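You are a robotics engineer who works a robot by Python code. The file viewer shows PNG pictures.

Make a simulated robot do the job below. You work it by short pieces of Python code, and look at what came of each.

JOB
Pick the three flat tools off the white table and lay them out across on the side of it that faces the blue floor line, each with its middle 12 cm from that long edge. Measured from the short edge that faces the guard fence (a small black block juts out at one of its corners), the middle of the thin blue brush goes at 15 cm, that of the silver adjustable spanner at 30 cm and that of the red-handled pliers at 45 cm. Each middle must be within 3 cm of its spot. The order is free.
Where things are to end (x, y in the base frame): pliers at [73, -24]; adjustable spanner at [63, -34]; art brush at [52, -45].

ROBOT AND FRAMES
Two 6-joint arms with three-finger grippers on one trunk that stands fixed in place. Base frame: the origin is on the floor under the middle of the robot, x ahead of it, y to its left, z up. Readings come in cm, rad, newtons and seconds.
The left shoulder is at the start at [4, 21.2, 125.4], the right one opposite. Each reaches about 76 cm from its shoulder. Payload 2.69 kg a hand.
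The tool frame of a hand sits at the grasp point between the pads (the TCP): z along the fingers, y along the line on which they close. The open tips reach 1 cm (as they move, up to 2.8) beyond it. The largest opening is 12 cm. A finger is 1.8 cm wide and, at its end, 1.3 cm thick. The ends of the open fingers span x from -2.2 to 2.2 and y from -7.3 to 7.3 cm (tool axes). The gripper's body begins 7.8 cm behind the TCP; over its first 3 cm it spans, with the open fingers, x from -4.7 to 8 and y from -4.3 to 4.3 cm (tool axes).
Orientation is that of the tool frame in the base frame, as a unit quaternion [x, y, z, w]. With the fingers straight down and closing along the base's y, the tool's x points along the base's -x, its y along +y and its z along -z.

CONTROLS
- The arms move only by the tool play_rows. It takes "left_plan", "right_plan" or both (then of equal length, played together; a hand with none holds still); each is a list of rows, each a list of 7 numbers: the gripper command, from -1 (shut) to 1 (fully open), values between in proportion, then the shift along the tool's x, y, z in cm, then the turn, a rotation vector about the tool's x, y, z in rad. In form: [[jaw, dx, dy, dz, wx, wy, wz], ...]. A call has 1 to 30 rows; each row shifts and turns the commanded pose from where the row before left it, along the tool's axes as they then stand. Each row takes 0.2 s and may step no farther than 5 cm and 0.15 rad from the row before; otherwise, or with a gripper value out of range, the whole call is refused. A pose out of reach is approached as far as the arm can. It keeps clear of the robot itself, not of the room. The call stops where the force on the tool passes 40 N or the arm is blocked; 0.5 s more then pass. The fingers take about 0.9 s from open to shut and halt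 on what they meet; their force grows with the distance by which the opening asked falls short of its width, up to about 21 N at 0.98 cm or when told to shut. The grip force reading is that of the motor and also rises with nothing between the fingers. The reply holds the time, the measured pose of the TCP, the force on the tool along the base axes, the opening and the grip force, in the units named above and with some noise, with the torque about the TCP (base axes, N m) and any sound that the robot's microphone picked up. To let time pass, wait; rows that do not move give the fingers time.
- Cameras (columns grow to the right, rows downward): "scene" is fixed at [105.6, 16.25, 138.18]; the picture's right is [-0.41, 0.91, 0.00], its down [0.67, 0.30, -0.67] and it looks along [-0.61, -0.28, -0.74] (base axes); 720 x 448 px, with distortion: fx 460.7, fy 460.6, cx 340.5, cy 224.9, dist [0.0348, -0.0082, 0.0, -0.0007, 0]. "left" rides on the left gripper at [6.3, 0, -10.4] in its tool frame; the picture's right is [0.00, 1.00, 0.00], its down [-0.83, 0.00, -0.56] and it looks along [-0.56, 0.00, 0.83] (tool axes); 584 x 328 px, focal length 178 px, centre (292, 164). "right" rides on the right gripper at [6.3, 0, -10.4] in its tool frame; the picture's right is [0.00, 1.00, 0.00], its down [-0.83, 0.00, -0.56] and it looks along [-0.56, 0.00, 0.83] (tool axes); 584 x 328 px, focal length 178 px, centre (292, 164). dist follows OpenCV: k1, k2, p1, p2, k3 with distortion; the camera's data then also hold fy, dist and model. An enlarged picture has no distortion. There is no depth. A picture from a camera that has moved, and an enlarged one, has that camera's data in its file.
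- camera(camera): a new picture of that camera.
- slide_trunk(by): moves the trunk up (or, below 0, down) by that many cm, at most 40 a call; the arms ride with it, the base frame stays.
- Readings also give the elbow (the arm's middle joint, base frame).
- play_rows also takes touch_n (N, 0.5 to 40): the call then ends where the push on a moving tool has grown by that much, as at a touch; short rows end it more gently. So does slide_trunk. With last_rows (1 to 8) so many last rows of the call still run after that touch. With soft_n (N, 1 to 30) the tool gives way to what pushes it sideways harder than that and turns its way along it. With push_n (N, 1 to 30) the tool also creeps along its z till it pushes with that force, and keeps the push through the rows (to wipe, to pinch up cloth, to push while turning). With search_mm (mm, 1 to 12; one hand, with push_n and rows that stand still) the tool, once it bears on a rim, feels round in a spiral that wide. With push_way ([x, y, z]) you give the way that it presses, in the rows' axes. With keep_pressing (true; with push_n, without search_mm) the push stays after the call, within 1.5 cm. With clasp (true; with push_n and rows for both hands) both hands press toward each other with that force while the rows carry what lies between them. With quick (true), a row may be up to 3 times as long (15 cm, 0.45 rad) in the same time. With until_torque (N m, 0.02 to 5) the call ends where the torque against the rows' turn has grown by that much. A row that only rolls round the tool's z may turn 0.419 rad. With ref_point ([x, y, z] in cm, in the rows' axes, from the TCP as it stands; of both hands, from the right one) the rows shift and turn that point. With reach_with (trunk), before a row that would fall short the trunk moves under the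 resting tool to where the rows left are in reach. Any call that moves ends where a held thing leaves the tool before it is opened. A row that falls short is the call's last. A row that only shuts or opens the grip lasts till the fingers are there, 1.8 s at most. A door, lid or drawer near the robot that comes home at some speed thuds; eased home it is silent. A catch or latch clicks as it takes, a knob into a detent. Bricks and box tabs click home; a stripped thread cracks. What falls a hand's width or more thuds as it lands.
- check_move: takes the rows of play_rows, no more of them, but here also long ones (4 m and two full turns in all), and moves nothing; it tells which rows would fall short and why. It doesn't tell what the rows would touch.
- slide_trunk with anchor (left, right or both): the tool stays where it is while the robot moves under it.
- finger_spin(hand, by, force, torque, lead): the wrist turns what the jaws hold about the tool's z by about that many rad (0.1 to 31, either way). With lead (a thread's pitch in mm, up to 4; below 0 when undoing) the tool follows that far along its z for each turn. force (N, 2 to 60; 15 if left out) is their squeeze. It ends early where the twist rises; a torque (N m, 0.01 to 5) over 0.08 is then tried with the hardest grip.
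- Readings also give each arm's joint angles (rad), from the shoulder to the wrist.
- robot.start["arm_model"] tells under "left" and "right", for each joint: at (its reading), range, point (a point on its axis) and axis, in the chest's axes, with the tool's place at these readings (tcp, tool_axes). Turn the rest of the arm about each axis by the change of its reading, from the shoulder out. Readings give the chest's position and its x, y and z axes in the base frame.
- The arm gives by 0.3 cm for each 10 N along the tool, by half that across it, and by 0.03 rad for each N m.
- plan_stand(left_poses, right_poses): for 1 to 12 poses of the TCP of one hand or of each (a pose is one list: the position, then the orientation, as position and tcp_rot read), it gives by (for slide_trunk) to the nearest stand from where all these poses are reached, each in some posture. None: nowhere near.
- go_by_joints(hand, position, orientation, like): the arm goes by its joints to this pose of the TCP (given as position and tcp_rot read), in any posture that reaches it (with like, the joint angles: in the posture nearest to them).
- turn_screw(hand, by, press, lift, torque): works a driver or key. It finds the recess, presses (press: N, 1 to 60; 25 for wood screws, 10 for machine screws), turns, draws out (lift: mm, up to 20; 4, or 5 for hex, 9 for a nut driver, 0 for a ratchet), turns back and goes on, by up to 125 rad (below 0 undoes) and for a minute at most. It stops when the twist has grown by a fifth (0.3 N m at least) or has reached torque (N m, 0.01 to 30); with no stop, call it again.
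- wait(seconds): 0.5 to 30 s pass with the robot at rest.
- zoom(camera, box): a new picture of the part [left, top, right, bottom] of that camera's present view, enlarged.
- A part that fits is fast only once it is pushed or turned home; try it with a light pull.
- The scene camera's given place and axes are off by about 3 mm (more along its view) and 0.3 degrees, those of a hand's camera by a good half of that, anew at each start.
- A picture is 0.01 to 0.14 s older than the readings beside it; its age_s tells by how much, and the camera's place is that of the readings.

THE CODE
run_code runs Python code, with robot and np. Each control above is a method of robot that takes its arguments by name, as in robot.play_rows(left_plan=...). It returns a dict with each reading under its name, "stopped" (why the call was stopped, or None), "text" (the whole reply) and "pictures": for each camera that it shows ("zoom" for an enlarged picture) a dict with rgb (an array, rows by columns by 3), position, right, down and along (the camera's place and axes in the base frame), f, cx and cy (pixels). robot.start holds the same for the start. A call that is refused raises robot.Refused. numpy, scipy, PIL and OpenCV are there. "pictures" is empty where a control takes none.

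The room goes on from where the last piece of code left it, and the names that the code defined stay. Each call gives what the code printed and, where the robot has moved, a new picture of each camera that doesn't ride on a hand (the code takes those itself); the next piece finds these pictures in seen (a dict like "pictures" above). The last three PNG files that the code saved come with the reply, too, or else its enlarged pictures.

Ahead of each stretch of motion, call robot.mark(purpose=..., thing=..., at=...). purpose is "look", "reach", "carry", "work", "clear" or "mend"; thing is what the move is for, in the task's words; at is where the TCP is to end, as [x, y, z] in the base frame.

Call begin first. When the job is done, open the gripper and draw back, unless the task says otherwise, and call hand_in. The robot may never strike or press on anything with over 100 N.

Request:
begin()

```text
The code runs in /workdir/runs/start0.
time_s: 0.0
left_position: [45.52, 21.19, 88.21]
left_tcp_rot: [0.0, 1.0, 0.0, 0.001]
left_ft_force: [0.7, 0.0, -0.3]
left_wrist_torque: [0.03, 0.0, -0.01]
left_width: 12.0
left_finger_force: 0.0
left_joint angles: [0.592, 0.0, 0.0, 1.419, 0.0, -2.011, 0.0]
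left_elbow: [22.83, 21.11, 102.59]
right_position: [22.0, -32.52, 90.45]
right_tcp_rot: [0.0, 1.0, 0.001, 0.0]
right_ft_force: [-0.1, 0.6, 0.3]
right_wrist_torque: [-0.03, 0.01, -0.02]
right_width: 12.0
right_finger_force: 0.0
right_joint angles: [-0.286, 0.998, 0.0, 2.41, 0.965, -1.77, 0.691]
right_elbow: [2.22, -45.79, 109.35]
trunk travel left (down, up): [-38.1, 11.6]
chest position: [-0.03, -0.05, 125.41]
chest axes: [[1.0, 0.0, -0.0002], [0.0, 1.0, 0.0001], [0.0002, -0.0001, 1.0]]
at 0 s; pictures: scene
```

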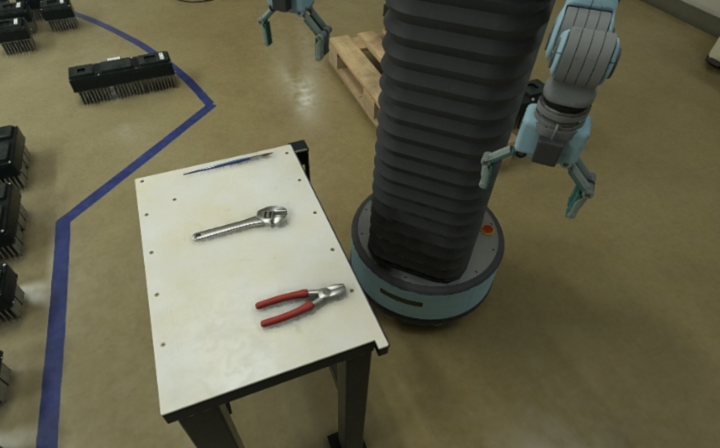

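```python
from PIL import Image
print(robot.start.keys())
print(robot.start["arm_model"])
p=robot.start["pictures"]["scene"]
print({k:v for k,v in p.items() if k!='rgb'})
z=robot.zoom(camera="scene",box=[110,120,430,440])
print({k:(v if k!='rgb' else v.shape) for k,v in z["pictures"]["zoom"].items()})
Image.fromarray(z["pictures"]["zoom"]["rgb"]).save("z.png")
for h in ["left","right"]:
    r=robot.camera(camera=h)
    pp=r["pictures"][h]
    print({k:(v if k!='rgb' else v.shape) for k,v in pp.items()})
    Image.fromarray(pp["rgb"]).save(h+".png")
```

```text
dict_keys(['stopped', 'text', 'time_s', 'left_position', 'left_tcp_rot', 'left_ft_force', 'left_wrist_torque', 'left_width', 'left_finger_force', 'left_joint angles', 'left_elbow', 'right_position', 'right_tcp_rot', 'right_ft_force', 'right_wrist_torque', 'right_width', 'right_finger_force', 'right_joint angles', 'right_elbow', 'trunk travel left (down, up)', 'chest position', 'chest axes', 'pictures', 'arm_model'])
{'left': {'at': [0.59132, 0.0, 0.0, 1.41913, 0.0, -2.0101, 0.0], 'range': [[-1.15192, 2.96706], [-0.40143, 2.56563], [0.0, 0.0], [0.03491, 2.51327], [-2.86234, 2.86234], [-2.00713, 2.00713], [-3.00197, 3.00197]], 'point': [[3.98, 14.75, 0.01], [3.98, 21.22, 0.01], [8.88, 21.22, -7.29], [22.62, 21.22, -22.78], [30.72, 21.22, -22.04], [45.42, 21.22, -15.12], [45.42, 21.22, -20.62]], 'axis': [[0.0, -1.0, 0.0001], [0.8302, 0.0001, 0.5575], [0.0, 0.0, 0.0], [0.0, -1.0, 0.0001], [-0.9049, 0.0, -0.4257], [0.0, -1.0, 0.0001], [-0.0005, 0.0001, 1.0]], 'slides': [False, False, False, False, False, False, False], 'tcp': [45.43, 21.22, -37.16], 'tool_axes': [[-1.0, 0.0, -0.0005], [0.0, 1.0, -0.0001], [0.0005, -0.0001, -1.0]]}, 'right': {'at': [-0.28623, 0.99763, 0.0, 2.40995, 0.96569, -1.77046, 0.69167], 'range':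 [[-1.15192, 2.96706], [-0.40143, 2.56563], [0.0, 0.0], [0.03491, 2.51327], [-2.86234, 2.86234], [-2.00713, 2.00713], [-3.00197, 3.00197]], 'point': [[3.98, -14.72, 0.01], [3.98, -21.19, 0.01], [2.64, -28.58, -4.56], [2.16, -45.82, -16.02], [9.62, -42.6, -16.04], [21.88, -32.45, -12.82], [21.88, -32.45, -18.32]], 'axis': [[0.0, -1.0, 0.0001], [-0.9594, 0.0, 0.2821], [0.0, 0.0, 0.0], [0.2371, -0.5422, 0.8061], [0.7548, 0.6252, 0.1985], [0.6379, -0.7702, 0.0], [0.0001, 0.0, -1.0]], 'slides': [False, False, False, False, False, False, False], 'tcp': [21.88, -32.44, -34.86], 'tool_axes': [[-1.0, 0.0, -0.0001], [0.0, 1.0, 0.0], [0.0001, 0.0, -1.0]]}}
{'position': array([105.6 ,  16.25, 138.18]), 'right': array([-0.4114,  0.9115,  0.    ]), 'down': array([ 0.6729,  0.3037, -0.6745]), 'along': array([-0.6148, -0.2775, -0.7382]), 'f': 460.7, 'cx': 340.5, 'cy': 224.9, 'fy': 460.6, 'dist': array([ 0.0348, -0.0082,  0.    , -0.0007,  0.    ]), 'model': 'radial', 'age_s': 0.115}
{'position': array([105.6 ,  16.25, 138.18]), 'right': array([-0.4114,  0.9115,  0.    ]), 'down': array([ 0.6729,  0.3037, -0.6745]), 'along': array([-0.6148, -0.2775, -0.7382]), 'f': 651.8, 'cx': 458.2, 'cy': 147.9, 'age_s': 0.115, 'rgb': (450, 720, 3)}
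{'position': array([39.09, 21.17, 98.57]), 'right': array([0.0044, 1.    , 0.0013]), 'down': array([ 0.8314, -0.0044,  0.5556]), 'along': array([ 0.5556, -0.0013, -0.8314]), 'f': 178.0, 'cx': 292.0, 'cy': 164.0, 'age_s': 0.138, 'rgb': (328, 584, 3)}
{'position': array([ 15.55, -32.5 , 100.97]), 'right': array([-4.7e-03,  1.0e+00,  7.0e-04]), 'down': array([0.8316, 0.0036, 0.5553]), 'along': array([ 0.5553,  0.0032, -0.8317]), 'f': 178.0, 'cx': 292.0, 'cy': 164.0, 'age_s': 0.121, 'rgb': (328, 584, 3)}
at 0 s; pictures: z.png, left.png, right.png
```

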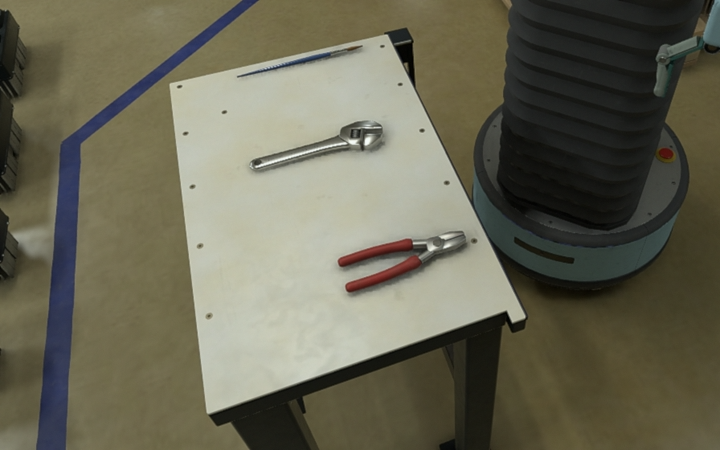

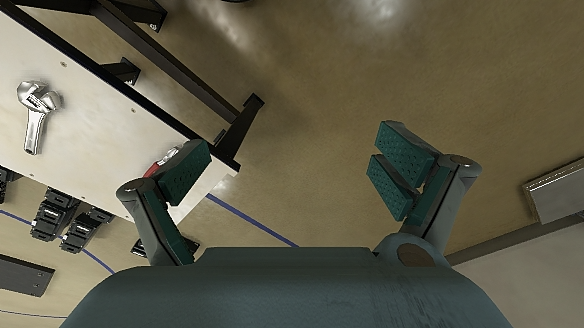

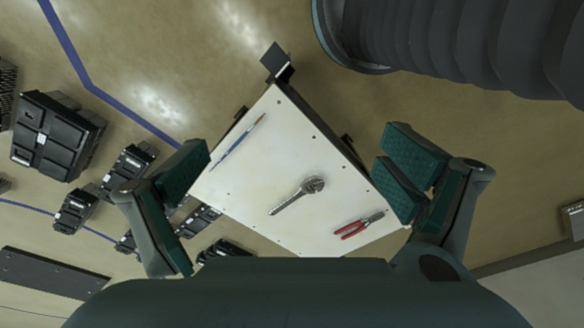

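```python
import cv2
from scipy.spatial.transform import Rotation as R
def ray(p,u,v):
    if p.get('dist') is not None and np.any(p['dist']):
        K=np.array([[p['f'],0,p['cx']],[0,p.get('fy',p['f']),p['cy']],[0,0,1]])
        x,y=cv2.undistortPoints(np.array([[[u,v]]],float),K,np.array(p['dist']))[0,0]
    else:
        x=(u-p['cx'])/p['f']; y=(v-p['cy'])/p.get('fy',p['f'])
    d=x*p['right']+y*p['down']+p['along']
    return np.array(p['position']),d/np.linalg.norm(d)
def onz(p,u,v,z):
    o,d=ray(p,u,v); return o+d*(z-o[2])/d[2]
def tri(obs):
    A=np.zeros((3,3));b=np.zeros(3);rs=[ray(*o) for o in obs]
    for o,d in rs:
        M=np.eye(3)-np.outer(d,d);A+=M;b+=M@o
    X=np.linalg.solve(A,b)
    return X,[np.linalg.norm(np.cross(X-o,d)) for o,d in rs]
def proj(p,X):
    d=np.array(X)-p['position'];c=np.array([d@p['right'],d@p['down'],d@p['along']])
    x,y=c[0]/c[2],c[1]/c[2]
    if p.get('dist') is not None:
        k1,k2,p1,p2,k3=p['dist'];r2=x*x+y*y;s=1+k1*r2+k2*r2*r2+k3*r2**3
        x,y=x*s+2*p1*x*y+p2*(r2+2*x*x),y*s+p1*(r2+2*y*y)+2*p2*x*y
    return np.array([p['cx']+p['f']*x,p['cy']+p.get('fy',p['f'])*y])
def Z(cam,box,name):
    p=robot.zoom(camera=cam,box=box)["pictures"]["zoom"]
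    Image.fromarray(p['rgb']).save(name+".png"); print(name,p['rgb'].shape,p['f'])
    return p
s1=Z("scene",[120,130,320,255],"s1")
s2=Z("scene",[230,260,400,366],"s2")
r1=Z("right",[170,70,430,270],"r1")
```

```text
s1 (450, 720, 3) 1660.3
s2 (450, 720, 3) 1955.0
r1 (328, 584, 3) 291.9
at 0 s; pictures: s1.png, s2.png, r1.png
```

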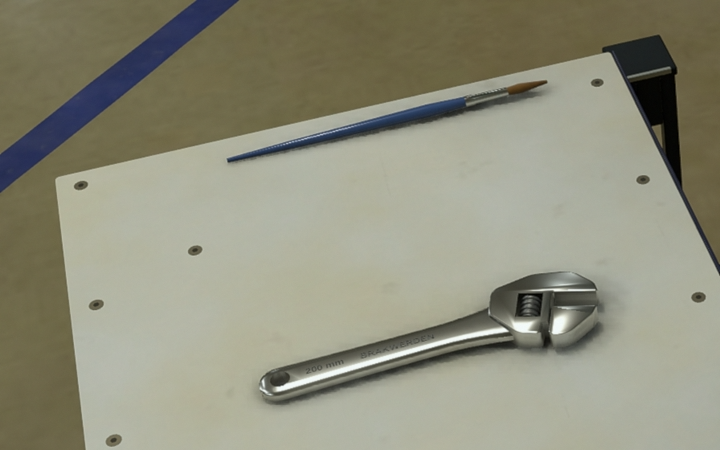

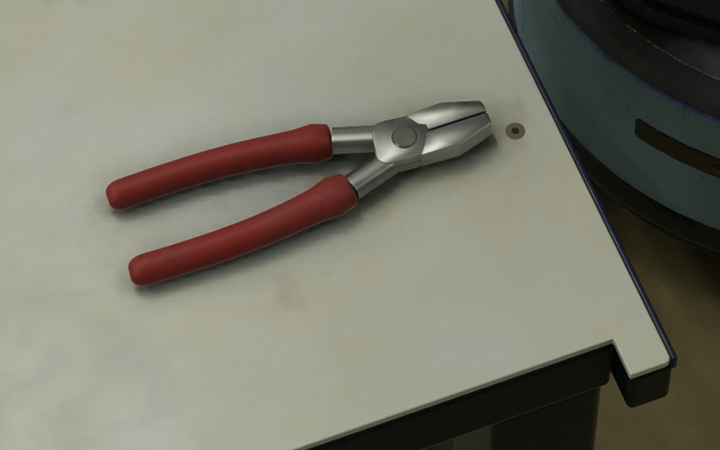

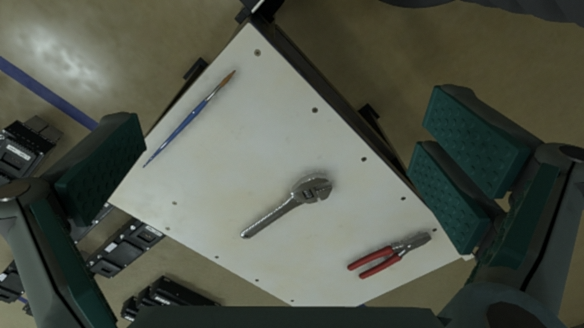

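```python
r2=Z("right",[195,85,325,185],"r2")
r3=Z("right",[260,160,400,250],"r3")
l1=Z("left",[0,40,250,200],"l1")
```

```text
r2 (328, 584, 3) 583.7
r3 (328, 584, 3) 648.6
l1 (328, 584, 3) 364.8
at 0 s; pictures: r2.png, r3.png, l1.png
```

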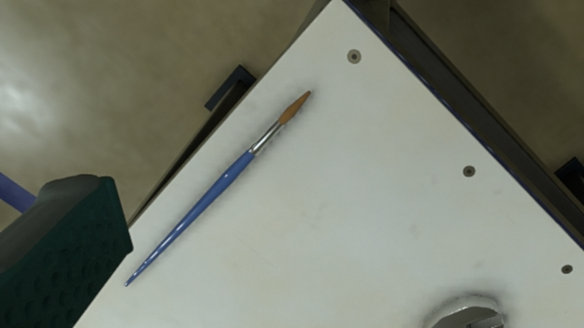

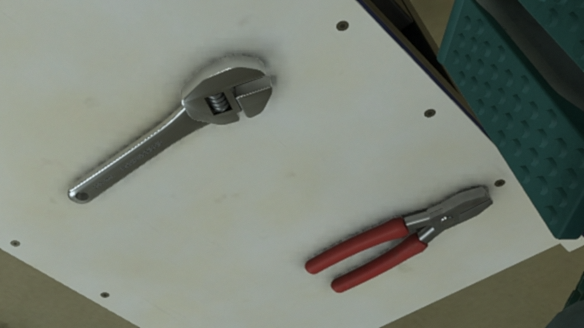

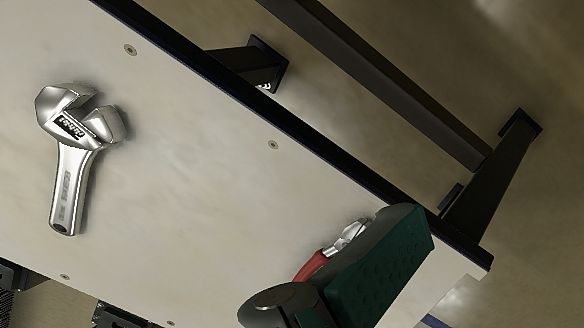

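```python
S=robot.start["pictures"]["scene"]
np.set_printoptions(precision=2,suppress=True)
pts={
'screwA':[(s1,597,83),(r2,354,56.5)],
'screwB':[(s1,643,180),(r2,469.5,171.5)],
'screwC':[(s1,698.5,297),(r2,567,269),(r3,342.5,26),(l1,130.5,50)],
'screwD':[(S,332,249.5),(r3,430,113),(l1,273,145)],
'screwE':[(s2,515,130.5),(r3,499.5,183)],
'brushtip':[(s1,547,82),(r2,311,91)],
'brushend':[(s1,227,160),(r2,125,286)],
'ferrule':[(s1,466,101.5),(r2,251,152.5)],
'sphole':[(s1,279,377),(r3,82,196),(l1,60,229)],
'plh1':[(s2,107,196),(r3,306,268)],
'plh2':[(s2,130,272),(r3,332,287)],
'pltip':[(s2,488,113),(r3,490,195)],
}
for k,v in pts.items(): print(k,*tri(v))
```

```text
screwA [ 25.52 -35.17  62.69] [np.float64(0.007922967936018672), np.float64(0.007922967936018705)]
screwB [ 33.48 -27.23  62.83] [np.float64(0.017087389679320157), np.float64(0.017087389679307768)]
screwC [ 41.82 -18.87  62.91] [np.float64(0.04259573415670631), np.float64(0.025446041762916448), np.float64(0.054041529746743776), np.float64(0.10290970566853219)]
screwD [ 50.01 -10.71  62.95] [np.float64(0.09633405054126017), np.float64(0.09882495921113645), np.float64(0.12092535879341175)]
screwE [57.96 -2.85 63.06] [np.float64(0.008014626682045473), np.float64(0.008014626682052724)]
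brushtip [ 27.57 -38.02  63.33] [np.float64(0.009726923541885103), np.float64(0.009726923541901694)]
brushend [ 43.49 -54.1   63.03] [np.float64(0.14671482139345762), np.float64(0.1467148213934664)]
ferrule [ 31.79 -42.33  63.32] [np.float64(0.1628574028203229), np.float64(0.1628574028203348)]
sphole [ 58.84 -38.28  63.7 ] [np.float64(0.1089696858739175), np.float64(0.10908693998666188), np.float64(0.17741145437334896)]
plh1 [ 69.   -17.91  63.59] [np.float64(0.017610765923528858), np.float64(0.017610765923515816)]
plh2 [ 71.91 -15.    63.62] [np.float64(0.03749441014367507), np.float64(0.037494410143678596)]
pltip [58.25 -4.06 64.12] [np.float64(0.03446632819191021), np.float64(0.034466328191900764)]
at 0 s; pictures: none, as the robot has not moved
```

```python
ZT=62.9
zz=z["pictures"]["zoom"]
c={'farL':onz(s1,55,179,ZT),'farR':onz(s1,609,53,ZT),'nearL':onz(zz,207,414,ZT),'nearR':onz(s2,613,340,ZT),'nR2':onz(s2,670,360,ZT)}
for k in c: print(k,c[k])
el=c['nearL']-c['farL']; es=c['farR']-c['farL']
print(np.linalg.norm(el),np.degrees(np.arctan2(el[1],el[0])),np.linalg.norm(es),np.degrees(np.arctan2(es[1],es[0])))
el/=np.linalg.norm(el);es/=np.linalg.norm(es)
for d in (15,30,45): print(c['farL']+el*d+es*12)
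def ortho(p,cx,cy,half,zh,sc=20,name=None):
    n=int(2*half*sc)
    # picture: up=+x, left=+y
    rr,cc=np.mgrid[0:n,0:n]
    X=cx+half-rr/sc;Y=cy+half-cc/sc
    D=np.stack([X,Y,np.full_like(X,zh)],-1)-p['position']
    a=D@p['along'];x=D@p['right']/a;y=D@p['down']/a
    if p.get('dist') is not None:
        k1,k2,p1,p2,k3=p['dist'];r2=x*x+y*y;s=1+k1*r2+k2*r2*r2
        x,y=x*s+2*p1*x*y+p2*(r2+2*x*x),y*s+p1*(r2+2*y*y)+2*p2*x*y
    im=cv2.remap(np.ascontiguousarray(p['rgb']),(p['cx']+p['f']*x).astype('f4'),(p['cy']+p.get('fy',p['f'])*y).astype('f4'),cv2.INTER_CUBIC)
    for g in range(int(np.ceil((cx-half)/5))*5,int(cx+half)+1,5):
        r=int((cx+half-g)*sc);cv2.line(im,(0,r),(n,r),(0,160,0),1);cv2.putText(im,'x%d'%g,(2,r-2),0,.45,(0,0,255),1)
    for g in range(int(np.ceil((cy-half)/5))*5,int(cy+half)+1,5):
        r=int((cy+half-g)*sc);cv2.line(im,(r,0),(r,n),(0,160,0),1);cv2.putText(im,'y%d'%g,(r+2,12),0,.45,(0,0,255),1)
    if name: Image.fromarray(im).save(name+'.png')
    return im
ortho(s1,36,-46,13,63.3,28,'o1');ortho(s1,52,-33,13,63.7,28,'o2');ortho(s2,64,-11,13,63.7,28,'o3');
```

```text
farL [ 49.78 -63.4   62.9 ]
farR [ 22.35 -35.89  62.9 ]
nearL [ 92.12 -21.24  62.9 ]
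nearR [65.95  5.13 62.9 ]
nR2 [65.83  7.66 62.9 ]
59.748110052624 44.881818197182554 38.85282462823075 134.91904461245258
[ 51.94 -44.32  62.9 ]
[ 62.57 -33.74  62.9 ]
[ 73.19 -23.15  62.9 ]
at 0 s; pictures: o1.png, o2.png, o3.png
```

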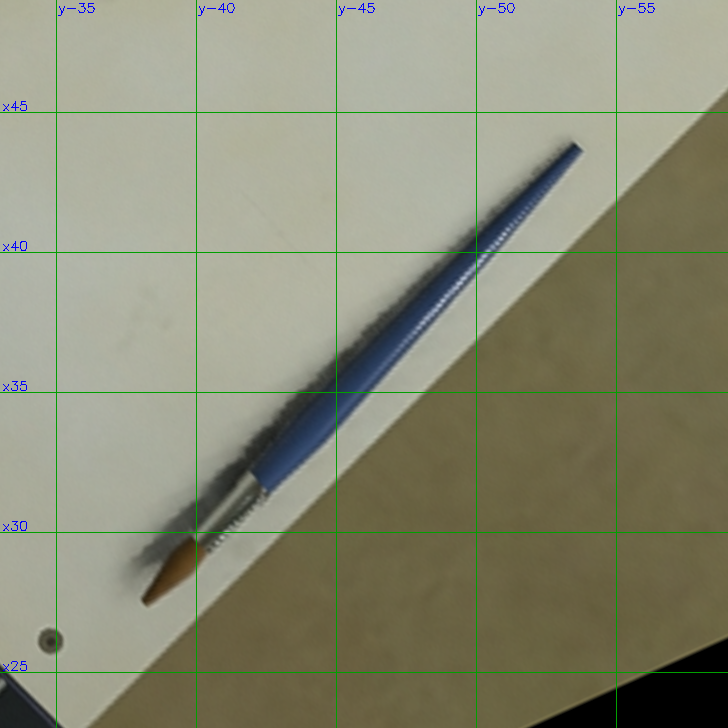

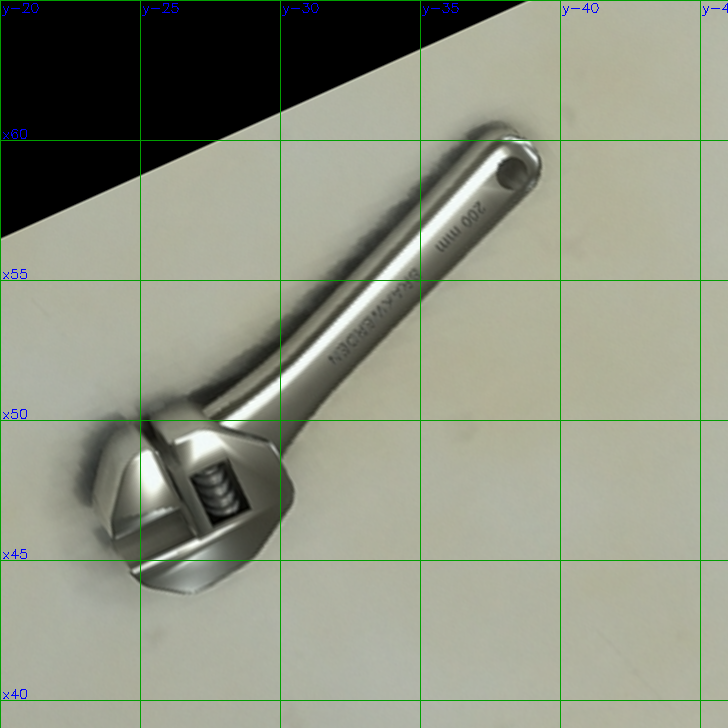

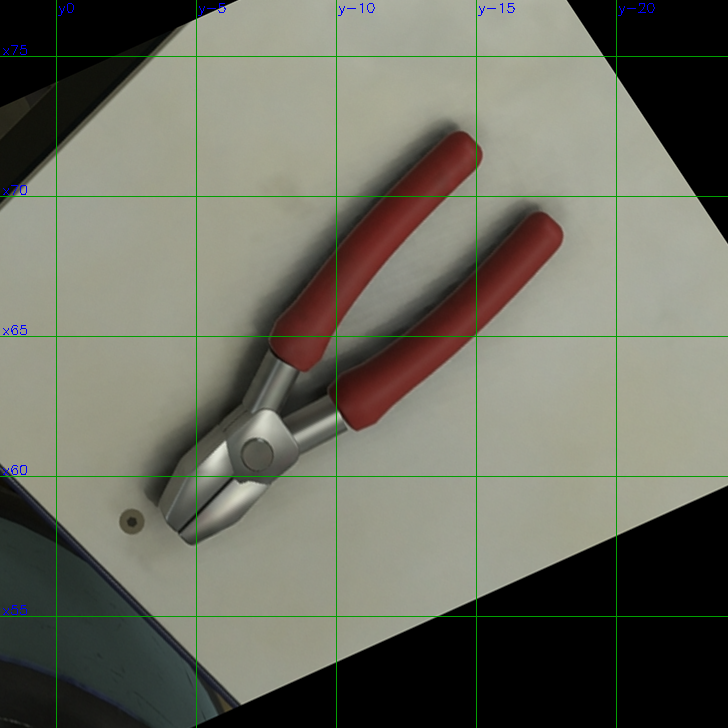

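```python
from scipy.optimize import least_squares
AM=robot.start["arm_model"]
def fk(q,h='right',H=125.41,allp=False):
    m=AM[h];Rm=np.eye(3);t=np.zeros(3);P=[]
    for i in range(7):
        p=np.array(m['point'][i]);P.append(Rm@p+t+[0,0,H])
        a=np.array(m['axis'][i])
        if np.linalg.norm(a)<.5: continue
        Ri=R.from_rotvec(a/np.linalg.norm(a)*(q[i]-m['at'][i])).as_matrix()
        t=Rm@(p-Ri@p)+t;Rm=Rm@Ri
    X=Rm@np.array(m['tcp'])+t+[0,0,H];O=Rm@np.array(m['tool_axes']).T
    return (X,O,P) if allp else (X,O)
idx=[0,1,3,4,5,6]
def ik(X,O,H,q0,h='right'):
    rg=np.array(AM[h]['range'])[idx]
    def f(x):
        q=np.zeros(7);q[idx]=x;a,b=fk(q,h,H)
        return np.r_[a-X,20*R.from_matrix(b@O.T).as_rotvec()]
    s=least_squares(f,np.clip(np.array(q0)[idx],rg[:,0]+1e-3,rg[:,1]-1e-3),bounds=(rg[:,0],rg[:,1]))
    q=np.zeros(7);q[idx]=s.x;return q,np.linalg.norm(s.fun)
def ori(th,ph,yaw=-45):
    # yaw: heading of the tool's long axis; th: tilt about the closing axis; ph: closing axis tilt (thumb low)
    base=np.diag([-1.,1,-1])
    return (R.from_euler('z',yaw,degrees=True)*R.from_euler('x',ph,degrees=True)*R.from_euler('y',-th,degrees=True)).as_matrix()@base
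print(ori(45,14))
q0=robot.start['right_joint angles']
def tcp_for(C,O,d=2.3): return np.array(C)-O[:,2]*d
for nm,C,O in [('bpick',[35,-45.3,63.4],ori(6,0)),('bplace',[51.4,-44,63.4],ori(6,0)),('bpick',[35,-45.3,63.4],ori(12,4)),('bplace',[51.4,-44,63.4],ori(12,4)),('spick',[50.9,-30.2,63.4],ori(16,5)),('splace',[61.3,-32.7,63.4],ori(16,5)),('ppick',[64,-10,64.2],ori(45,20)),('pplace',[72.5,-23.2,64.2],ori(45,20))]:
    print(nm)
    for H in (110,105,100,95,91,87.4):
        q,e=ik(tcp_for(C,O),O,H,[0.8,0.4,0,1.2,0.3,-1.7,0.5]);print('  ',H,q,round(e,2))
```

```text
[[-0.38  0.69  0.62]
 [ 0.62  0.69 -0.38]
 [-0.69  0.24 -0.69]]
bpick
   110 [ 0.12  0.71  0.    1.49  0.64 -1.55  0.73] 0.0
   105 [ 0.13  0.82  0.    1.63  0.75 -1.67  0.82] 0.0
   100 [ 0.16  0.92  0.    1.74  0.86 -1.77  0.9 ] 0.0
   95 [ 0.24  1.01  0.    1.81  0.98 -1.87  0.97] 0.0
   91 [ 0.33  1.05  0.    1.84  1.05 -1.97  1.  ] 0.0
   87.4 [ 0.4   1.12  0.    1.86  1.15 -2.01  1.04] 0.45
bplace
   110 [ 1.    0.39  0.    0.21  0.17 -1.12  0.4 ] 1.1
   105 [ 0.99  0.41  0.    0.43  0.18 -1.37  0.42] 0.0
   100 [ 0.95  0.44  0.    0.73  0.21 -1.62  0.45] 0.0
   95 [ 0.99  0.46  0.    0.85  0.21 -1.79  0.46] 0.0
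   91 [ 1.05  0.47  0.    0.9   0.2  -1.89  0.45] 0.0
   87.4 [ 1.12  0.47  0.    0.92  0.18 -1.97  0.44] 0.0
bpick
   110 [-0.02  0.77  0.    1.61  0.67 -1.38  0.83] 0.0
   105 [-0.03  0.9   0.    1.76  0.78 -1.48  0.94] 0.0
   100 [-0.01  1.05  0.    1.86  0.92 -1.54  1.04] 0.0
   95 [ 0.02  1.2   0.    1.94  1.07 -1.57  1.13] 0.0
   91 [ 0.08  1.3   0.    1.97  1.18 -1.61  1.17] 0.0
   87.4 [ 0.18  1.34  0.    1.98  1.26 -1.69  1.18] 0.0
bplace
   110 [ 0.79  0.41  0.    0.59  0.26 -1.21  0.46] 0.0
   105 [ 0.74  0.45  0.    0.88  0.29 -1.45  0.51] 0.0
   100 [ 0.76  0.48  0.    1.04  0.31 -1.63  0.54] 0.0
   95 [ 0.82  0.51  0.    1.13  0.32 -1.78  0.55] 0.0
   91 [ 0.89  0.52  0.    1.17  0.31 -1.89  0.55] 0.0
   87.4 [ 0.97  0.52  0.    1.19  0.3  -1.98  0.53] 0.0
spick
   110 [ 0.52  0.14  0.    1.19 -0.   -1.44  0.74] 0.0
   105 [ 0.54  0.15  0.    1.36  0.01 -1.64  0.74] 0.0
   100 [ 0.59  0.17  0.    1.48  0.02 -1.81  0.73] 0.0
   95 [ 0.67  0.18  0.    1.56  0.03 -1.97  0.72] 0.0
   91 [ 0.73  0.19  0.    1.58  0.04 -2.01  0.71] 1.53
   87.4 [ 0.79  0.2   0.    1.58  0.05 -2.01  0.71] 3.5
splace
   110 [ 1.03  0.15  0.    0.21 -0.04 -0.89  0.7 ] 2.57
   105 [ 1.12  0.15  0.    0.21 -0.04 -1.03  0.69] 1.08
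   100 [ 1.2   0.16  0.    0.26 -0.05 -1.19  0.67] 0.0
   95 [ 1.13  0.16  0.    0.61 -0.03 -1.47  0.66] 0.0
   91 [ 1.17  0.17  0.    0.69 -0.03 -1.59  0.65] 0.0
   87.4 [ 1.23  0.17  0.    0.72 -0.04 -1.68  0.64] 0.0
ppick
   110 [ 0.87 -0.33  0.    0.21 -1.19 -0.66  1.91] 2.22
   105 [ 0.96 -0.37  0.    0.21 -1.12 -0.79  1.84] 0.17
   100 [ 0.79 -0.4   0.    0.74 -0.93 -0.99  1.42] 0.14
   95 [ 0.81 -0.4   0.    0.93 -0.8  -1.13  1.23] 1.21
   91 [ 0.85 -0.4   0.    1.03 -0.74 -1.25  1.13] 1.79
   87.4 [ 0.91 -0.4   0.    1.08 -0.7  -1.35  1.07] 2.13
pplace
   110 [ 0.94 -0.07  0.    0.21 -0.82 -0.43  1.55] 6.21
   105 [ 1.02 -0.08  0.    0.21 -0.77 -0.51  1.49] 4.02
   100 [ 1.1  -0.09  0.    0.21 -0.71 -0.62  1.42] 2.23
   95 [ 1.2  -0.11  0.    0.21 -0.66 -0.73  1.35] 0.87
   91 [ 1.27 -0.11  0.    0.21 -0.61 -0.81  1.3 ] 0.09
   87.4 [ 1.22 -0.12  0.    0.48 -0.53 -1.    1.15] 0.0
at 0 s; pictures: none, as the robot has not moved
```

```python
g1=Z("scene",[465,110,615,225],"g1")
g2=Z("left",[340,105,500,235],"g2")
g3=Z("left",[100,120,240,220],"g3")
```

```text
g1 (450, 720, 3) 1809.6
g2 (328, 584, 3) 449.0
g3 (328, 584, 3) 583.7
at 0 s; pictures: g1.png, g2.png, g3.png
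```

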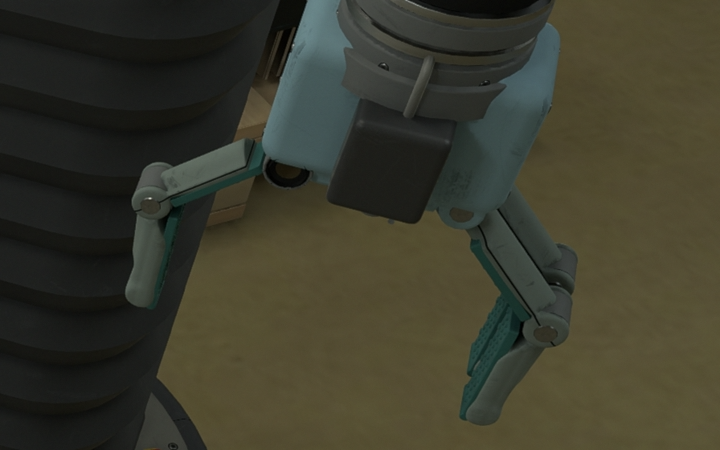

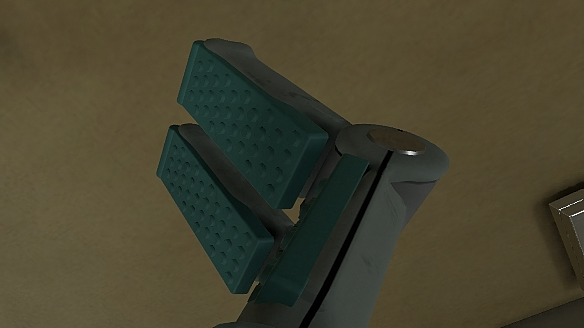

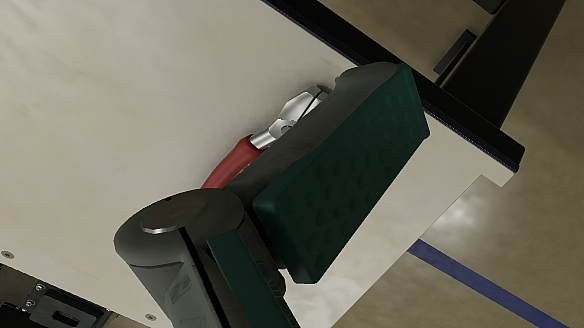

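```python
Ol=R.from_quat(robot.start['left_tcp_rot']).as_matrix();Pl=np.array(robot.start['left_position'])
def ontooly(p,u,v,y,P,O):
    o,d=ray(p,u,v);o=O.T@(o-P);d=O.T@d;return o+d*(y-o[1])/d[1]
for u,v in [(194,42),(178,101),(170,126),(157,174),(323,134),(284,208),(264,238),(236,293)]: print('f',ontooly(g2,u,v,6,Pl,Ol))
for u,v in [(409,66),(429,136),(272,205),(312,283)]: print('t',ontooly(g3,u,v,-6,Pl,Ol))
es=np.array([-1,1,0])/2**.5;el=np.array([1,1,0])/2**.5
Sh=np.array([3.98,-21.19,87.4])
print('wrist distance at the place (max 53.48)')
for yaw in (-45,-40,-35):
  for th in (25,30,35,40,45):
    row=[]
    for ph in (8,12,16,20,24):
        O=ori(th,ph,yaw);C=np.array([73.25,-23.5,63.6])+0.7*es
        T=C-O@np.array([1.0,0,2.3]);W=T-22.04*O[:,2];row.append(np.linalg.norm(W-Sh))
    print(yaw,th,np.array(row))
print('pick')
for th in (25,30,35,40,45):
    for ph in (8,12,16):
        O=ori(th,ph);C=np.array([64.3,-10.4,63.6])+0.7*es;T=C-O@np.array([1.0,0,2.3])
        print(th,ph,[(H,round(ik(T,O,H,[0.8,0,0,1.2,-0.3,-1.3,1])[1],1)) for H in (105,100,95,91,87.4)])
```

```text
f [2.11 6.   1.21]
f [0.36 6.   1.17]
f [-0.51  6.    1.22]
f [-2.28  6.    1.19]
f [ 2.36  6.   -3.87]
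f [ 0.67  6.   -3.85]
f [-0.23  6.   -3.74]
f [-1.97  6.   -3.72]
t [ 0.99 -6.    0.8 ]
t [-0.73 -6.    0.75]
t [ 1.13 -6.   -3.94]
t [-0.44 -6.   -3.95]
wrist distance at the place (max 53.48)
-45 25 [60.01 58.88 57.8  56.77 55.8 ]
-45 30 [58.85 57.75 56.69 55.68 54.73]
-45 35 [57.83 56.77 55.74 54.77 53.84]
-45 40 [56.96 55.95 54.97 54.04 53.16]
-45 45 [56.26 55.3  54.39 53.51 52.69]
-40 25 [59.63 58.62 57.65 56.73 55.88]
-40 30 [58.32 57.33 56.38 55.48 54.64]
-40 35 [57.15 56.19 55.27 54.4  53.59]
-40 40 [56.14 55.22 54.34 53.51 52.73]
-40 45 [55.29 54.43 53.6  52.81 52.08]
-35 25 [59.32 58.44 57.6  56.81 56.08]
-35 30 [57.89 57.01 56.19 55.41 54.69]
-35 35 [56.58 55.73 54.93 54.18 53.48]
-35 40 [55.43 54.62 53.85 53.12 52.45]
-35 45 [54.45 53.69 52.96 52.27 51.64]
pick
25 8 [(105, np.float64(2.4)), (100, np.float64(1.3)), (95, np.float64(0.5)), (91, np.float64(0.1)), (87.4, np.float64(0.0))]
25 12 [(105, np.float64(1.6)), (100, np.float64(0.3)), (95, np.float64(0.0)), (91, np.float64(0.0)), (87.4, np.float64(0.0))]
25 16 [(105, np.float64(0.7)), (100, np.float64(0.0)), (95, np.float64(0.0)), (91, np.float64(0.0)), (87.4, np.float64(0.0))]
30 8 [(105, np.float64(2.1)), (100, np.float64(0.9)), (95, np.float64(0.0)), (91, np.float64(0.0)), (87.4, np.float64(0.0))]
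30 12 [(105, np.float64(1.3)), (100, np.float64(0.0)), (95, np.float64(0.0)), (91, np.float64(0.0)), (87.4, np.float64(0.0))]
30 16 [(105, np.float64(0.5)), (100, np.float64(0.0)), (95, np.float64(0.0)), (91, np.float64(0.0)), (87.4, np.float64(0.0))]
35 8 [(105, np.float64(2.0)), (100, np.float64(0.7)), (95, np.float64(0.0)), (91, np.float64(0.0)), (87.4, np.float64(0.0))]
35 12 [(105, np.float64(1.2)), (100, np.float64(0.0)), (95, np.float64(0.0)), (91, np.float64(0.0)), (87.4, np.float64(0.0))]
35 16 [(105, np.float64(0.4)), (100, np.float64(0.0)), (95, np.float64(0.0)), (91, np.float64(0.0)), (87.4, np.float64(0.0))]
40 8 [(105, np.float64(2.0)), (100, np.float64(0.6)), (95, np.float64(0.0)), (91, np.float64(0.4)), (87.4, np.float64(0.7))]
40 12 [(105, np.float64(1.2)), (100, np.float64(0.0)), (95, np.float64(0.0)), (91, np.float64(0.4)), (87.4, np.float64(0.6))]
40 16 [(105, np.float64(0.5)), (100, np.float64(0.0)), (95, np.float64(0.0)), (91, np.float64(0.3)), (87.4, np.float64(0.6))]
45 8 [(105, np.float64(2.1)), (100, np.float64(0.6)), (95, np.float64(0.7)), (91, np.float64(1.6)), (87.4, np.float64(1.9))]
45 12 [(105, np.float64(1.4)), (100, np.float64(0.0)), (95, np.float64(1.0)), (91, np.float64(1.6)), (87.4, np.float64(1.9))]
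45 16 [(105, np.float64(0.7)), (100, np.float64(0.0)), (95, np.float64(0.9)), (91, np.float64(1.5)), (87.4, np.float64(1.8))]
at 0 s; pictures: none, as the robot has not moved
```

```python
from scipy.spatial.transform import Slerp
from scipy.interpolate import make_interp_spline, BSpline
last=robot.start
def pose(r=None):
    r=r or last
    return np.array(r['right_position']),R.from_quat(r['right_tcp_rot']).as_matrix()
def jaw(w): return float(np.clip(w/6-1,-1,1))
def torows(P0,O0,seq):
    rows=[]
    for P,O,j in seq:
        rows.append([float(j),*map(float,O0.T@(P-P0)),*map(float,R.from_matrix(O0.T@O).as_rotvec())]);P0,O0=P,O
    return rows
def path(ctrl,O1,j0,j1,n,rot=(0,1),jw=(0,1),start=None):
    P0,O0=start or pose()
    c=np.array([P0]+[np.array(x,float) for x in ctrl]);k=min(2,len(c)-1)
    t=np.r_[[0]*k,np.linspace(0,1,len(c)-k+1),[1]*k]
    pts=BSpline(t,c,k)(np.linspace(0,1,400))
    L=np.r_[0,np.cumsum(np.linalg.norm(np.diff(pts,axis=0),axis=1))];L/=L[-1]
    sl=Slerp([0,1],R.from_matrix([O0,O1]));seq=[]
    for i in range(1,n+1):
        u=i/n;s=0.3*u+0.7*(1-np.cos(np.pi*u))/2
        P=np.array([np.interp(s,L,pts[:,a]) for a in range(3)])
        fr=np.clip((s-rot[0])/(rot[1]-rot[0]),0,1);fj=np.clip((s-jw[0])/(jw[1]-jw[0]),0,1)
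        seq.append((P,sl(fr).as_matrix(),j0+(j1-j0)*fj))
    return torows(P0,O0,seq)
def show(r):
    print({k:r[k] for k in r if k.startswith('right') or k in('stopped','time_s','chest position','trunk travel left (down, up)')})
    for k in r:
        if k not in robot.start: print(k,r[k])
def play(rows,**k):
    global last
    last=robot.play_rows(right_plan=rows,**k);show(last);return last
def slide(by,**k):
    global last
    last=robot.slide_trunk(by=by,**k);show(last);return last
def Q(O): return [float(x) for x in R.from_matrix(O).as_quat()]
Ob=ori(6,2,-45.3)
Cb=np.array([34.85,-45.3,63.4]);Tb=Cb-Ob@np.array([0,0,2.3])
print(Tb)
rows1=path([Tb+[0,0,5+21.4]],Ob,1,jaw(3.6),10)
print(robot.check_move(right_plan=rows1)['text'])
for th,ph,yaw,off in [(42,17,-41,1.0),(42,17,-41,0.5),(42,15,-41,1.0),(42,12,-40,1.5),(45,15,-40,0.8),(45,12,-40,1.2)]:
    O=ori(th,ph,yaw);C=np.array([73.25-off,-23.5,63.8])+0.8*es;T=C-O@np.array([1.0,0,2.3])
    print(th,ph,yaw,off,np.linalg.norm(T-22.04*O[:,2]-Sh),robot.plan_stand(right_poses=[[*map(float,T),*Q(O)]])['text'])
```

```text
[ 34.62 -45.19  65.69]
every row is in reach
42 17 -41 1.0 52.857147156659536 by: None
42 17 -41 0.5 53.35263447153739 by: None
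42 15 -41 1.0 53.28801522908257 by: None
42 12 -40 1.5 53.31126454908948 by: None
45 15 -40 0.8 52.92518924826447 by: None
45 12 -40 1.2 53.158218711489795 by: None
at 0 s; pictures: scene
```

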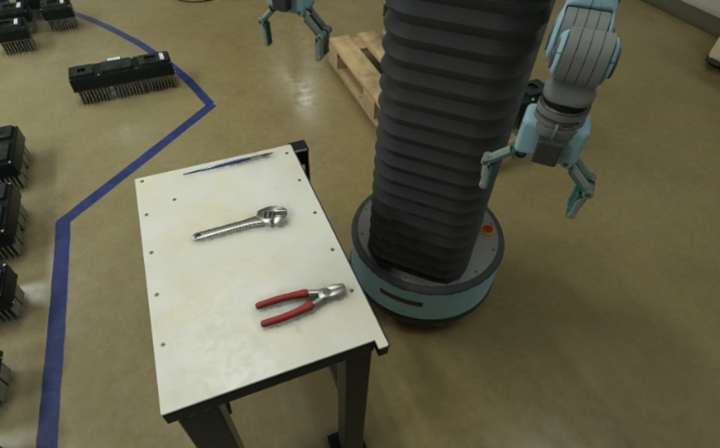

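```python
def chk(seq,H):
    P0,O0=pose();dz=last['chest position'][2]-H
    return robot.check_move(right_plan=torows(P0,O0,[(np.array(P)+[0,0,dz],O,0) for P,O in seq]))['text']
Op=ori(42,11);Tp=np.array([64.3,-10.4,63.6])+0.8*es-Op@np.array([1.0,0,2.3])
print('pick',chk([(Tb+[0,0,5],Ob),(Tp,Op)],96))
for th,ph,yaw,off in [(42,17,-41,0.5),(42,17,-41,1.0),(42,17,-41,1.5),(42,17,-41,2),(42,17,-41,3),(42,17,-41,4)]:
    O=ori(th,ph,yaw);C=np.array([73.25-off,-23.5,63.8])+0.8*es;T=C-O@np.array([1.0,0,2.3])
    print(th,ph,yaw,off,np.linalg.norm(T-22.04*O[:,2]-Sh),robot.plan_stand(right_poses=[[*map(float,T),*Q(O)]])['text'])
    print('   ',chk([(Tb+[0,0,-5],Ob),(Tp+[0,0,-8.6],Op),(T,O)],87.4))
```

```text
pick right hand would fall short: row 2 (row 2: joint 5 at its end (1 is at the shoulder); short by 41.3 cm and 0.593 rad; the last pose is in reach with the trunk moved by -30.0 cm; with reach_with the robot looks for a place from which the rows are in reach)
42 17 -41 0.5 53.35263447153739 by: None
    right hand would fall short: row 2, 3 (row 2: joint 5 at its end (1 is at the shoulder); short by 40.1 cm and 0.576 rad; another posture of the arm reaches the last pose; with reach_with the robot looks for a place from which the rows are in reach)
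42 17 -41 1.0 52.857147156659536 by: None
    right hand would fall short: row 2, 3 (row 2: joint 5 at its end (1 is at the shoulder); short by 40.1 cm and 0.576 rad; another posture of the arm reaches the last pose; with reach_with the robot looks for a place from which the rows are in reach)
42 17 -41 1.5 52.36174563579831 by: None
    right hand would fall short: row 2, 3 (row 2: joint 5 at its end (1 is at the shoulder); short by 40.1 cm and 0.576 rad; another posture of the arm reaches the last pose; with reach_with the robot looks for a place from which the rows are in reach)
42 17 -41 2 51.866432367334895 by: None
    right hand would fall short: row 2, 3 (row 2: joint 5 at its end (1 is at the shoulder); short by 40.1 cm and 0.576 rad; another posture of the arm reaches the last pose; with reach_with the robot looks for a place from which the rows are in reach)
42 17 -41 3 50.87608089750908 by: None
    right hand would fall short: row 2, 3 (row 2: joint 5 at its end (1 is at the shoulder); short by 40.1 cm and 0.576 rad; another posture of the arm reaches the last pose; with reach_with the robot looks for a place from which the rows are in reach)
42 17 -41 4 49.88611438531218 by: None
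    right hand would fall short: row 2, 3 (row 2: joint 5 at its end (1 is at the shoulder); short by 40.1 cm and 0.576 rad; another posture of the arm reaches the last pose; with reach_with the robot looks for a place from which the rows are in reach)
at 0 s; pictures: scene
```

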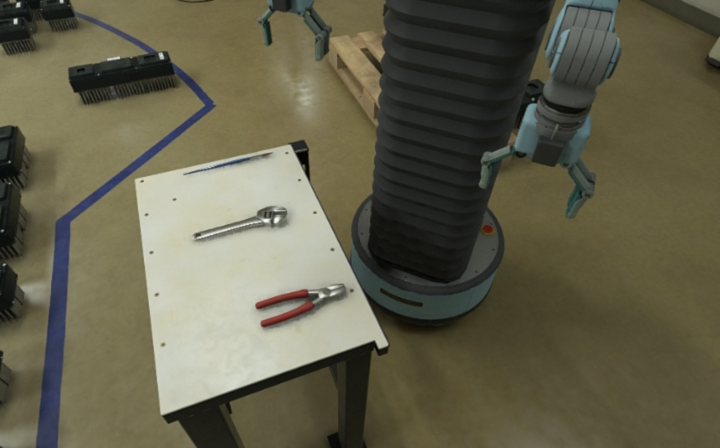

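```python
def chk(seq):
    P0,O0=pose();Hn=last['chest position'][2]
    return robot.check_move(right_plan=torows(P0,O0,[(np.array(P)+[0,0,Hn-H],O,0) for P,O,H in seq]))['text']
up=np.array([0,0,1.])
Tb2=Tb+np.array([52.05-35.55,-44.6+46.0,0])
Os=ori(16,5);Ts=np.array([50.9,-30.2,63.4])-Os@[0.5,0,2.3];Ts2=Ts+[62.7-52.3,-34.1+31.6,0]
seq=[(Tb+5*up,Ob,104),(Tb,Ob,104),(Tb+4*up,Ob,104),(Tb2+4*up,Ob,104),(Tb2,Ob,104),(Tb2+5*up,Ob,104),(Ts+5*up,Os,104),(Ts,Os,104),(Ts+4*up,Os,104),(Ts2+8*up,Os,104),(Ts2+5*up,Os,96),(Tp+4*up,Op,96),(Tp,Op,96),(Tp+3*up,Op,96)]
print(chk(seq))
for th,ph,yaw,off in [(42,17,-41,0.0),(42,17,-41,0.5),(42,17,-41,1.0),(42,17,-41,1.5),(42,17,-41,2)]:
    O=ori(th,ph,yaw);C=np.array([73.25-off,-23.5,63.8])+0.8*es;T=C-O@np.array([1.0,0,2.3])
    print(off,np.linalg.norm(T-22.04*O[:,2]-Sh),chk(seq+[(T,O,87.4)]))
```

```text
right hand would fall short: row 12, 13, 14 (row 12: the arm would meet the robot's body; short by 3.6 cm and 0.07 rad; the last pose is in reach with the trunk moved by -25.0 cm; with reach_with the robot looks for a place from which the rows are in reach)
0.0 53.84820521211639 right hand would fall short: row 12, 13, 14, 15 (row 12: the arm would meet the robot's body; short by 3.6 cm and 0.07 rad; the last pose is in reach with the trunk moved by -5.0 cm; with reach_with the robot looks for a place from which the rows are in reach)
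0.5 53.35263447153739 right hand would fall short: row 12, 13, 14 (row 12: the arm would meet the robot's body; short by 3.6 cm and 0.07 rad; another posture of the arm reaches the last pose; with reach_with the robot looks for a place from which the rows are in reach)
1.0 52.857147156659536 right hand would fall short: row 12, 13, 14 (row 12: the arm would meet the robot's body; short by 3.6 cm and 0.07 rad; another posture of the arm reaches the last pose; with reach_with the robot looks for a place from which the rows are in reach)
1.5 52.36174563579831 right hand would fall short: row 12, 13, 14 (row 12: the arm would meet the robot's body; short by 3.6 cm and 0.07 rad; another posture of the arm reaches the last pose; with reach_with the robot looks for a place from which the rows are in reach)
2 51.866432367334895 right hand would fall short: row 12, 13, 14 (row 12: the arm would meet the robot's body; short by 3.6 cm and 0.07 rad; another posture of the arm reaches the last pose; with reach_with the robot looks for a place from which the rows are in reach)
at 0 s; pictures: scene
```

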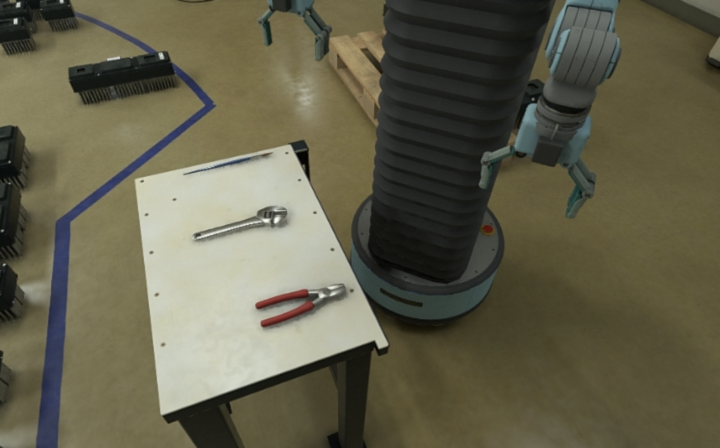

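```python
base=[(Tb+5*up,Ob,104),(Ts+5*up,Os,104),(Ts2+5*up,Os,96)]
for H in (100,96,91,87.4):
  for th in (22,26,30,34,38):
    O=ori(th,11);T=np.array([64.3,-10.4,63.6])+0.8*es-O@np.array([1.0,0,2.3])
    q,e=ik(T,O,H,[0.8,0,0,1.2,-0.3,-1.3,1])
    print(H,th,q,round(e,2),chk(base+[(T,O,H)])[:120])
for th,ph,yaw,off in [(42,17,-41,0.0),(42,17,-41,0.5),(42,17,-41,1.0)]:
    O=ori(th,ph,yaw);C=np.array([73.25-off,-23.5,63.8])+0.8*es;T=C-O@np.array([1.0,0,2.3])
    print(off,np.linalg.norm(T-22.04*O[:,2]-Sh),chk(base+[(T,O,87.4)]))
```

```text
100 22 [ 1.2  -0.26  0.    0.21 -0.36 -1.05  1.17] 0.8 right hand would fall short: row 4 (row 4: the arm is stretched; short by 2.3 cm and 0.017 rad; the last pose is in reac
100 26 [ 1.19 -0.29  0.    0.21 -0.46 -1.04  1.23] 0.45 right hand would fall short: row 4 (row 4: the arm is stretched; short by 0.9 cm and 0.0 rad; the last pose is in reach 
100 30 [ 1.17 -0.31  0.    0.21 -0.57 -1.02  1.31] 0.19 every row is in reach
100 34 [ 1.15 -0.34  0.    0.21 -0.68 -1.01  1.39] 0.02 every row is in reach
100 38 [ 1.07 -0.36  0.    0.32 -0.78 -1.04  1.41] 0.0 right hand would fall short: row 4 (row 4: the arm would meet the robot's body; short by 0.6 cm and 0.017 rad; another p
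96 22 [ 1.28 -0.27  0.    0.21 -0.34 -1.15  1.15] 0.15 every row is in reach
96 26 [ 1.16 -0.3   0.    0.43 -0.44 -1.23  1.15] 0.0 every row is in reach
96 30 [ 1.09 -0.33  0.    0.54 -0.54 -1.25  1.16] 0.0 every row is in reach
96 34 [ 1.03 -0.36  0.    0.61 -0.64 -1.24  1.19] 0.0 every row is in reach
96 38 [ 0.99 -0.38  0.    0.64 -0.74 -1.22  1.23] 0.0 right hand would fall short: row 4 (row 4: the arm would meet the robot's body; short by 1.9 cm and 0.035 rad; the last 
91 22 [ 1.25 -0.28  0.    0.48 -0.32 -1.39  1.07] 0.0 every row is in reach
91 26 [ 1.17 -0.31  0.    0.62 -0.42 -1.41  1.08] 0.0 every row is in reach
91 30 [ 1.11 -0.34  0.    0.7  -0.52 -1.41  1.08] 0.0 every row is in reach
91 34 [ 1.06 -0.37  0.    0.76 -0.62 -1.39  1.1 ] 0.0 every row is in reach
91 38 [ 1.02 -0.4   0.    0.79 -0.71 -1.37  1.12] 0.0 right hand would fall short: row 4 (row 4: the arm would meet the robot's body; short by 2.1 cm and 0.035 rad; the last 
87.4 22 [ 1.3  -0.28  0.    0.54 -0.31 -1.48  1.05] 0.0 every row is in reach
87.4 26 [ 1.22 -0.31  0.    0.66 -0.41 -1.5   1.05] 0.0 every row is in reach
87.4 30 [ 1.16 -0.34  0.    0.74 -0.5  -1.5   1.05] 0.0 every row is in reach
87.4 34 [ 1.11 -0.38  0.    0.81 -0.6  -1.48  1.06] 0.0 every row is in reach
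87.4 38 [ 1.08 -0.4   0.    0.84 -0.68 -1.45  1.07] 0.22 right hand would fall short: row 4 (row 4: the arm would meet the robot's body; short by 1.9 cm and 0.035 rad; the last 
0.0 53.84820521211639 every row is in reach
0.5 53.35263447153739 every row is in reach
1.0 52.857147156659536 every row is in reach
at 0 s; pictures: scene
```

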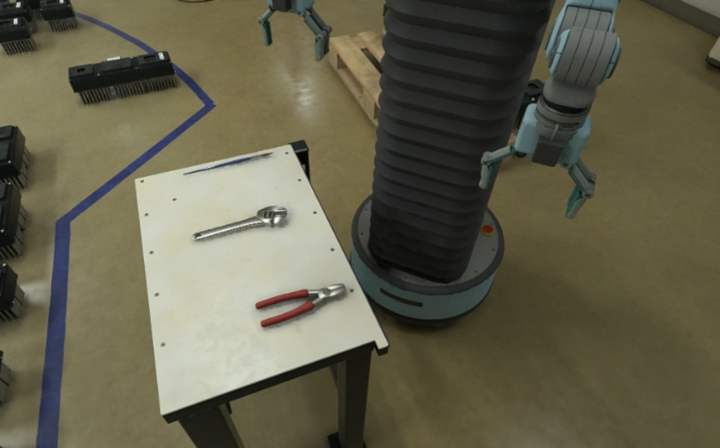

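```python
robot.mark(purpose="reach",thing="thin blue brush",at=[float(x) for x in Tb])
play(rows1)
slide(-21.4)
def hand(name='h'):
    p=robot.camera(camera='right')['pictures']['right'];Image.fromarray(p['rgb']).resize((1168,656),Image.BICUBIC).save(name+'.png');return p
h=hand()
hz=Z('right',[212,90,372,190],'hz')
```

```text
{'stopped': None, 'time_s': 2.4, 'right_position': [34.49, -45.08, 92.09], 'right_tcp_rot': [0.383, 0.922, -0.005, 0.053], 'right_ft_force': [-0.4, 0.1, 0.8], 'right_wrist_torque': [-0.04, 0.03, 0.0], 'right_width': 3.67, 'right_finger_force': 0.0, 'right_joint angles': [0.127, 0.993, 0.0, 1.777, 0.958, -1.724, 0.953], 'right_elbow': [8.86, -45.95, 109.65], "right joints allow a turn about the tool's z of": [1.92, -3.84], 'trunk travel left (down, up)': [-38.1, 11.6], 'chest position': [0.0, -0.07, 125.4]}
right joints allow a turn about the tool's z of [1.92, -3.84]
{'stopped': None, 'time_s': 5.6, 'right_position': [34.45, -45.13, 70.92], 'right_tcp_rot': [0.387, 0.921, -0.006, 0.055], 'right_ft_force': [0.0, 0.1, -0.4], 'right_wrist_torque': [0.0, 0.01, 0.03], 'right_width': 3.67, 'right_finger_force': 0.0, 'right_joint angles': [0.127, 0.997, 0.0, 1.782, 0.96, -1.724, 0.963], 'right_elbow': [8.91, -45.75, 88.52], 'trunk travel left (down, up)': [-16.7, 33.0], 'chest position': [0.02, -0.06, 103.99]}
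hz (328, 584, 3) 583.7
at 6 s; pictures: scene, h.png, hz.png
```

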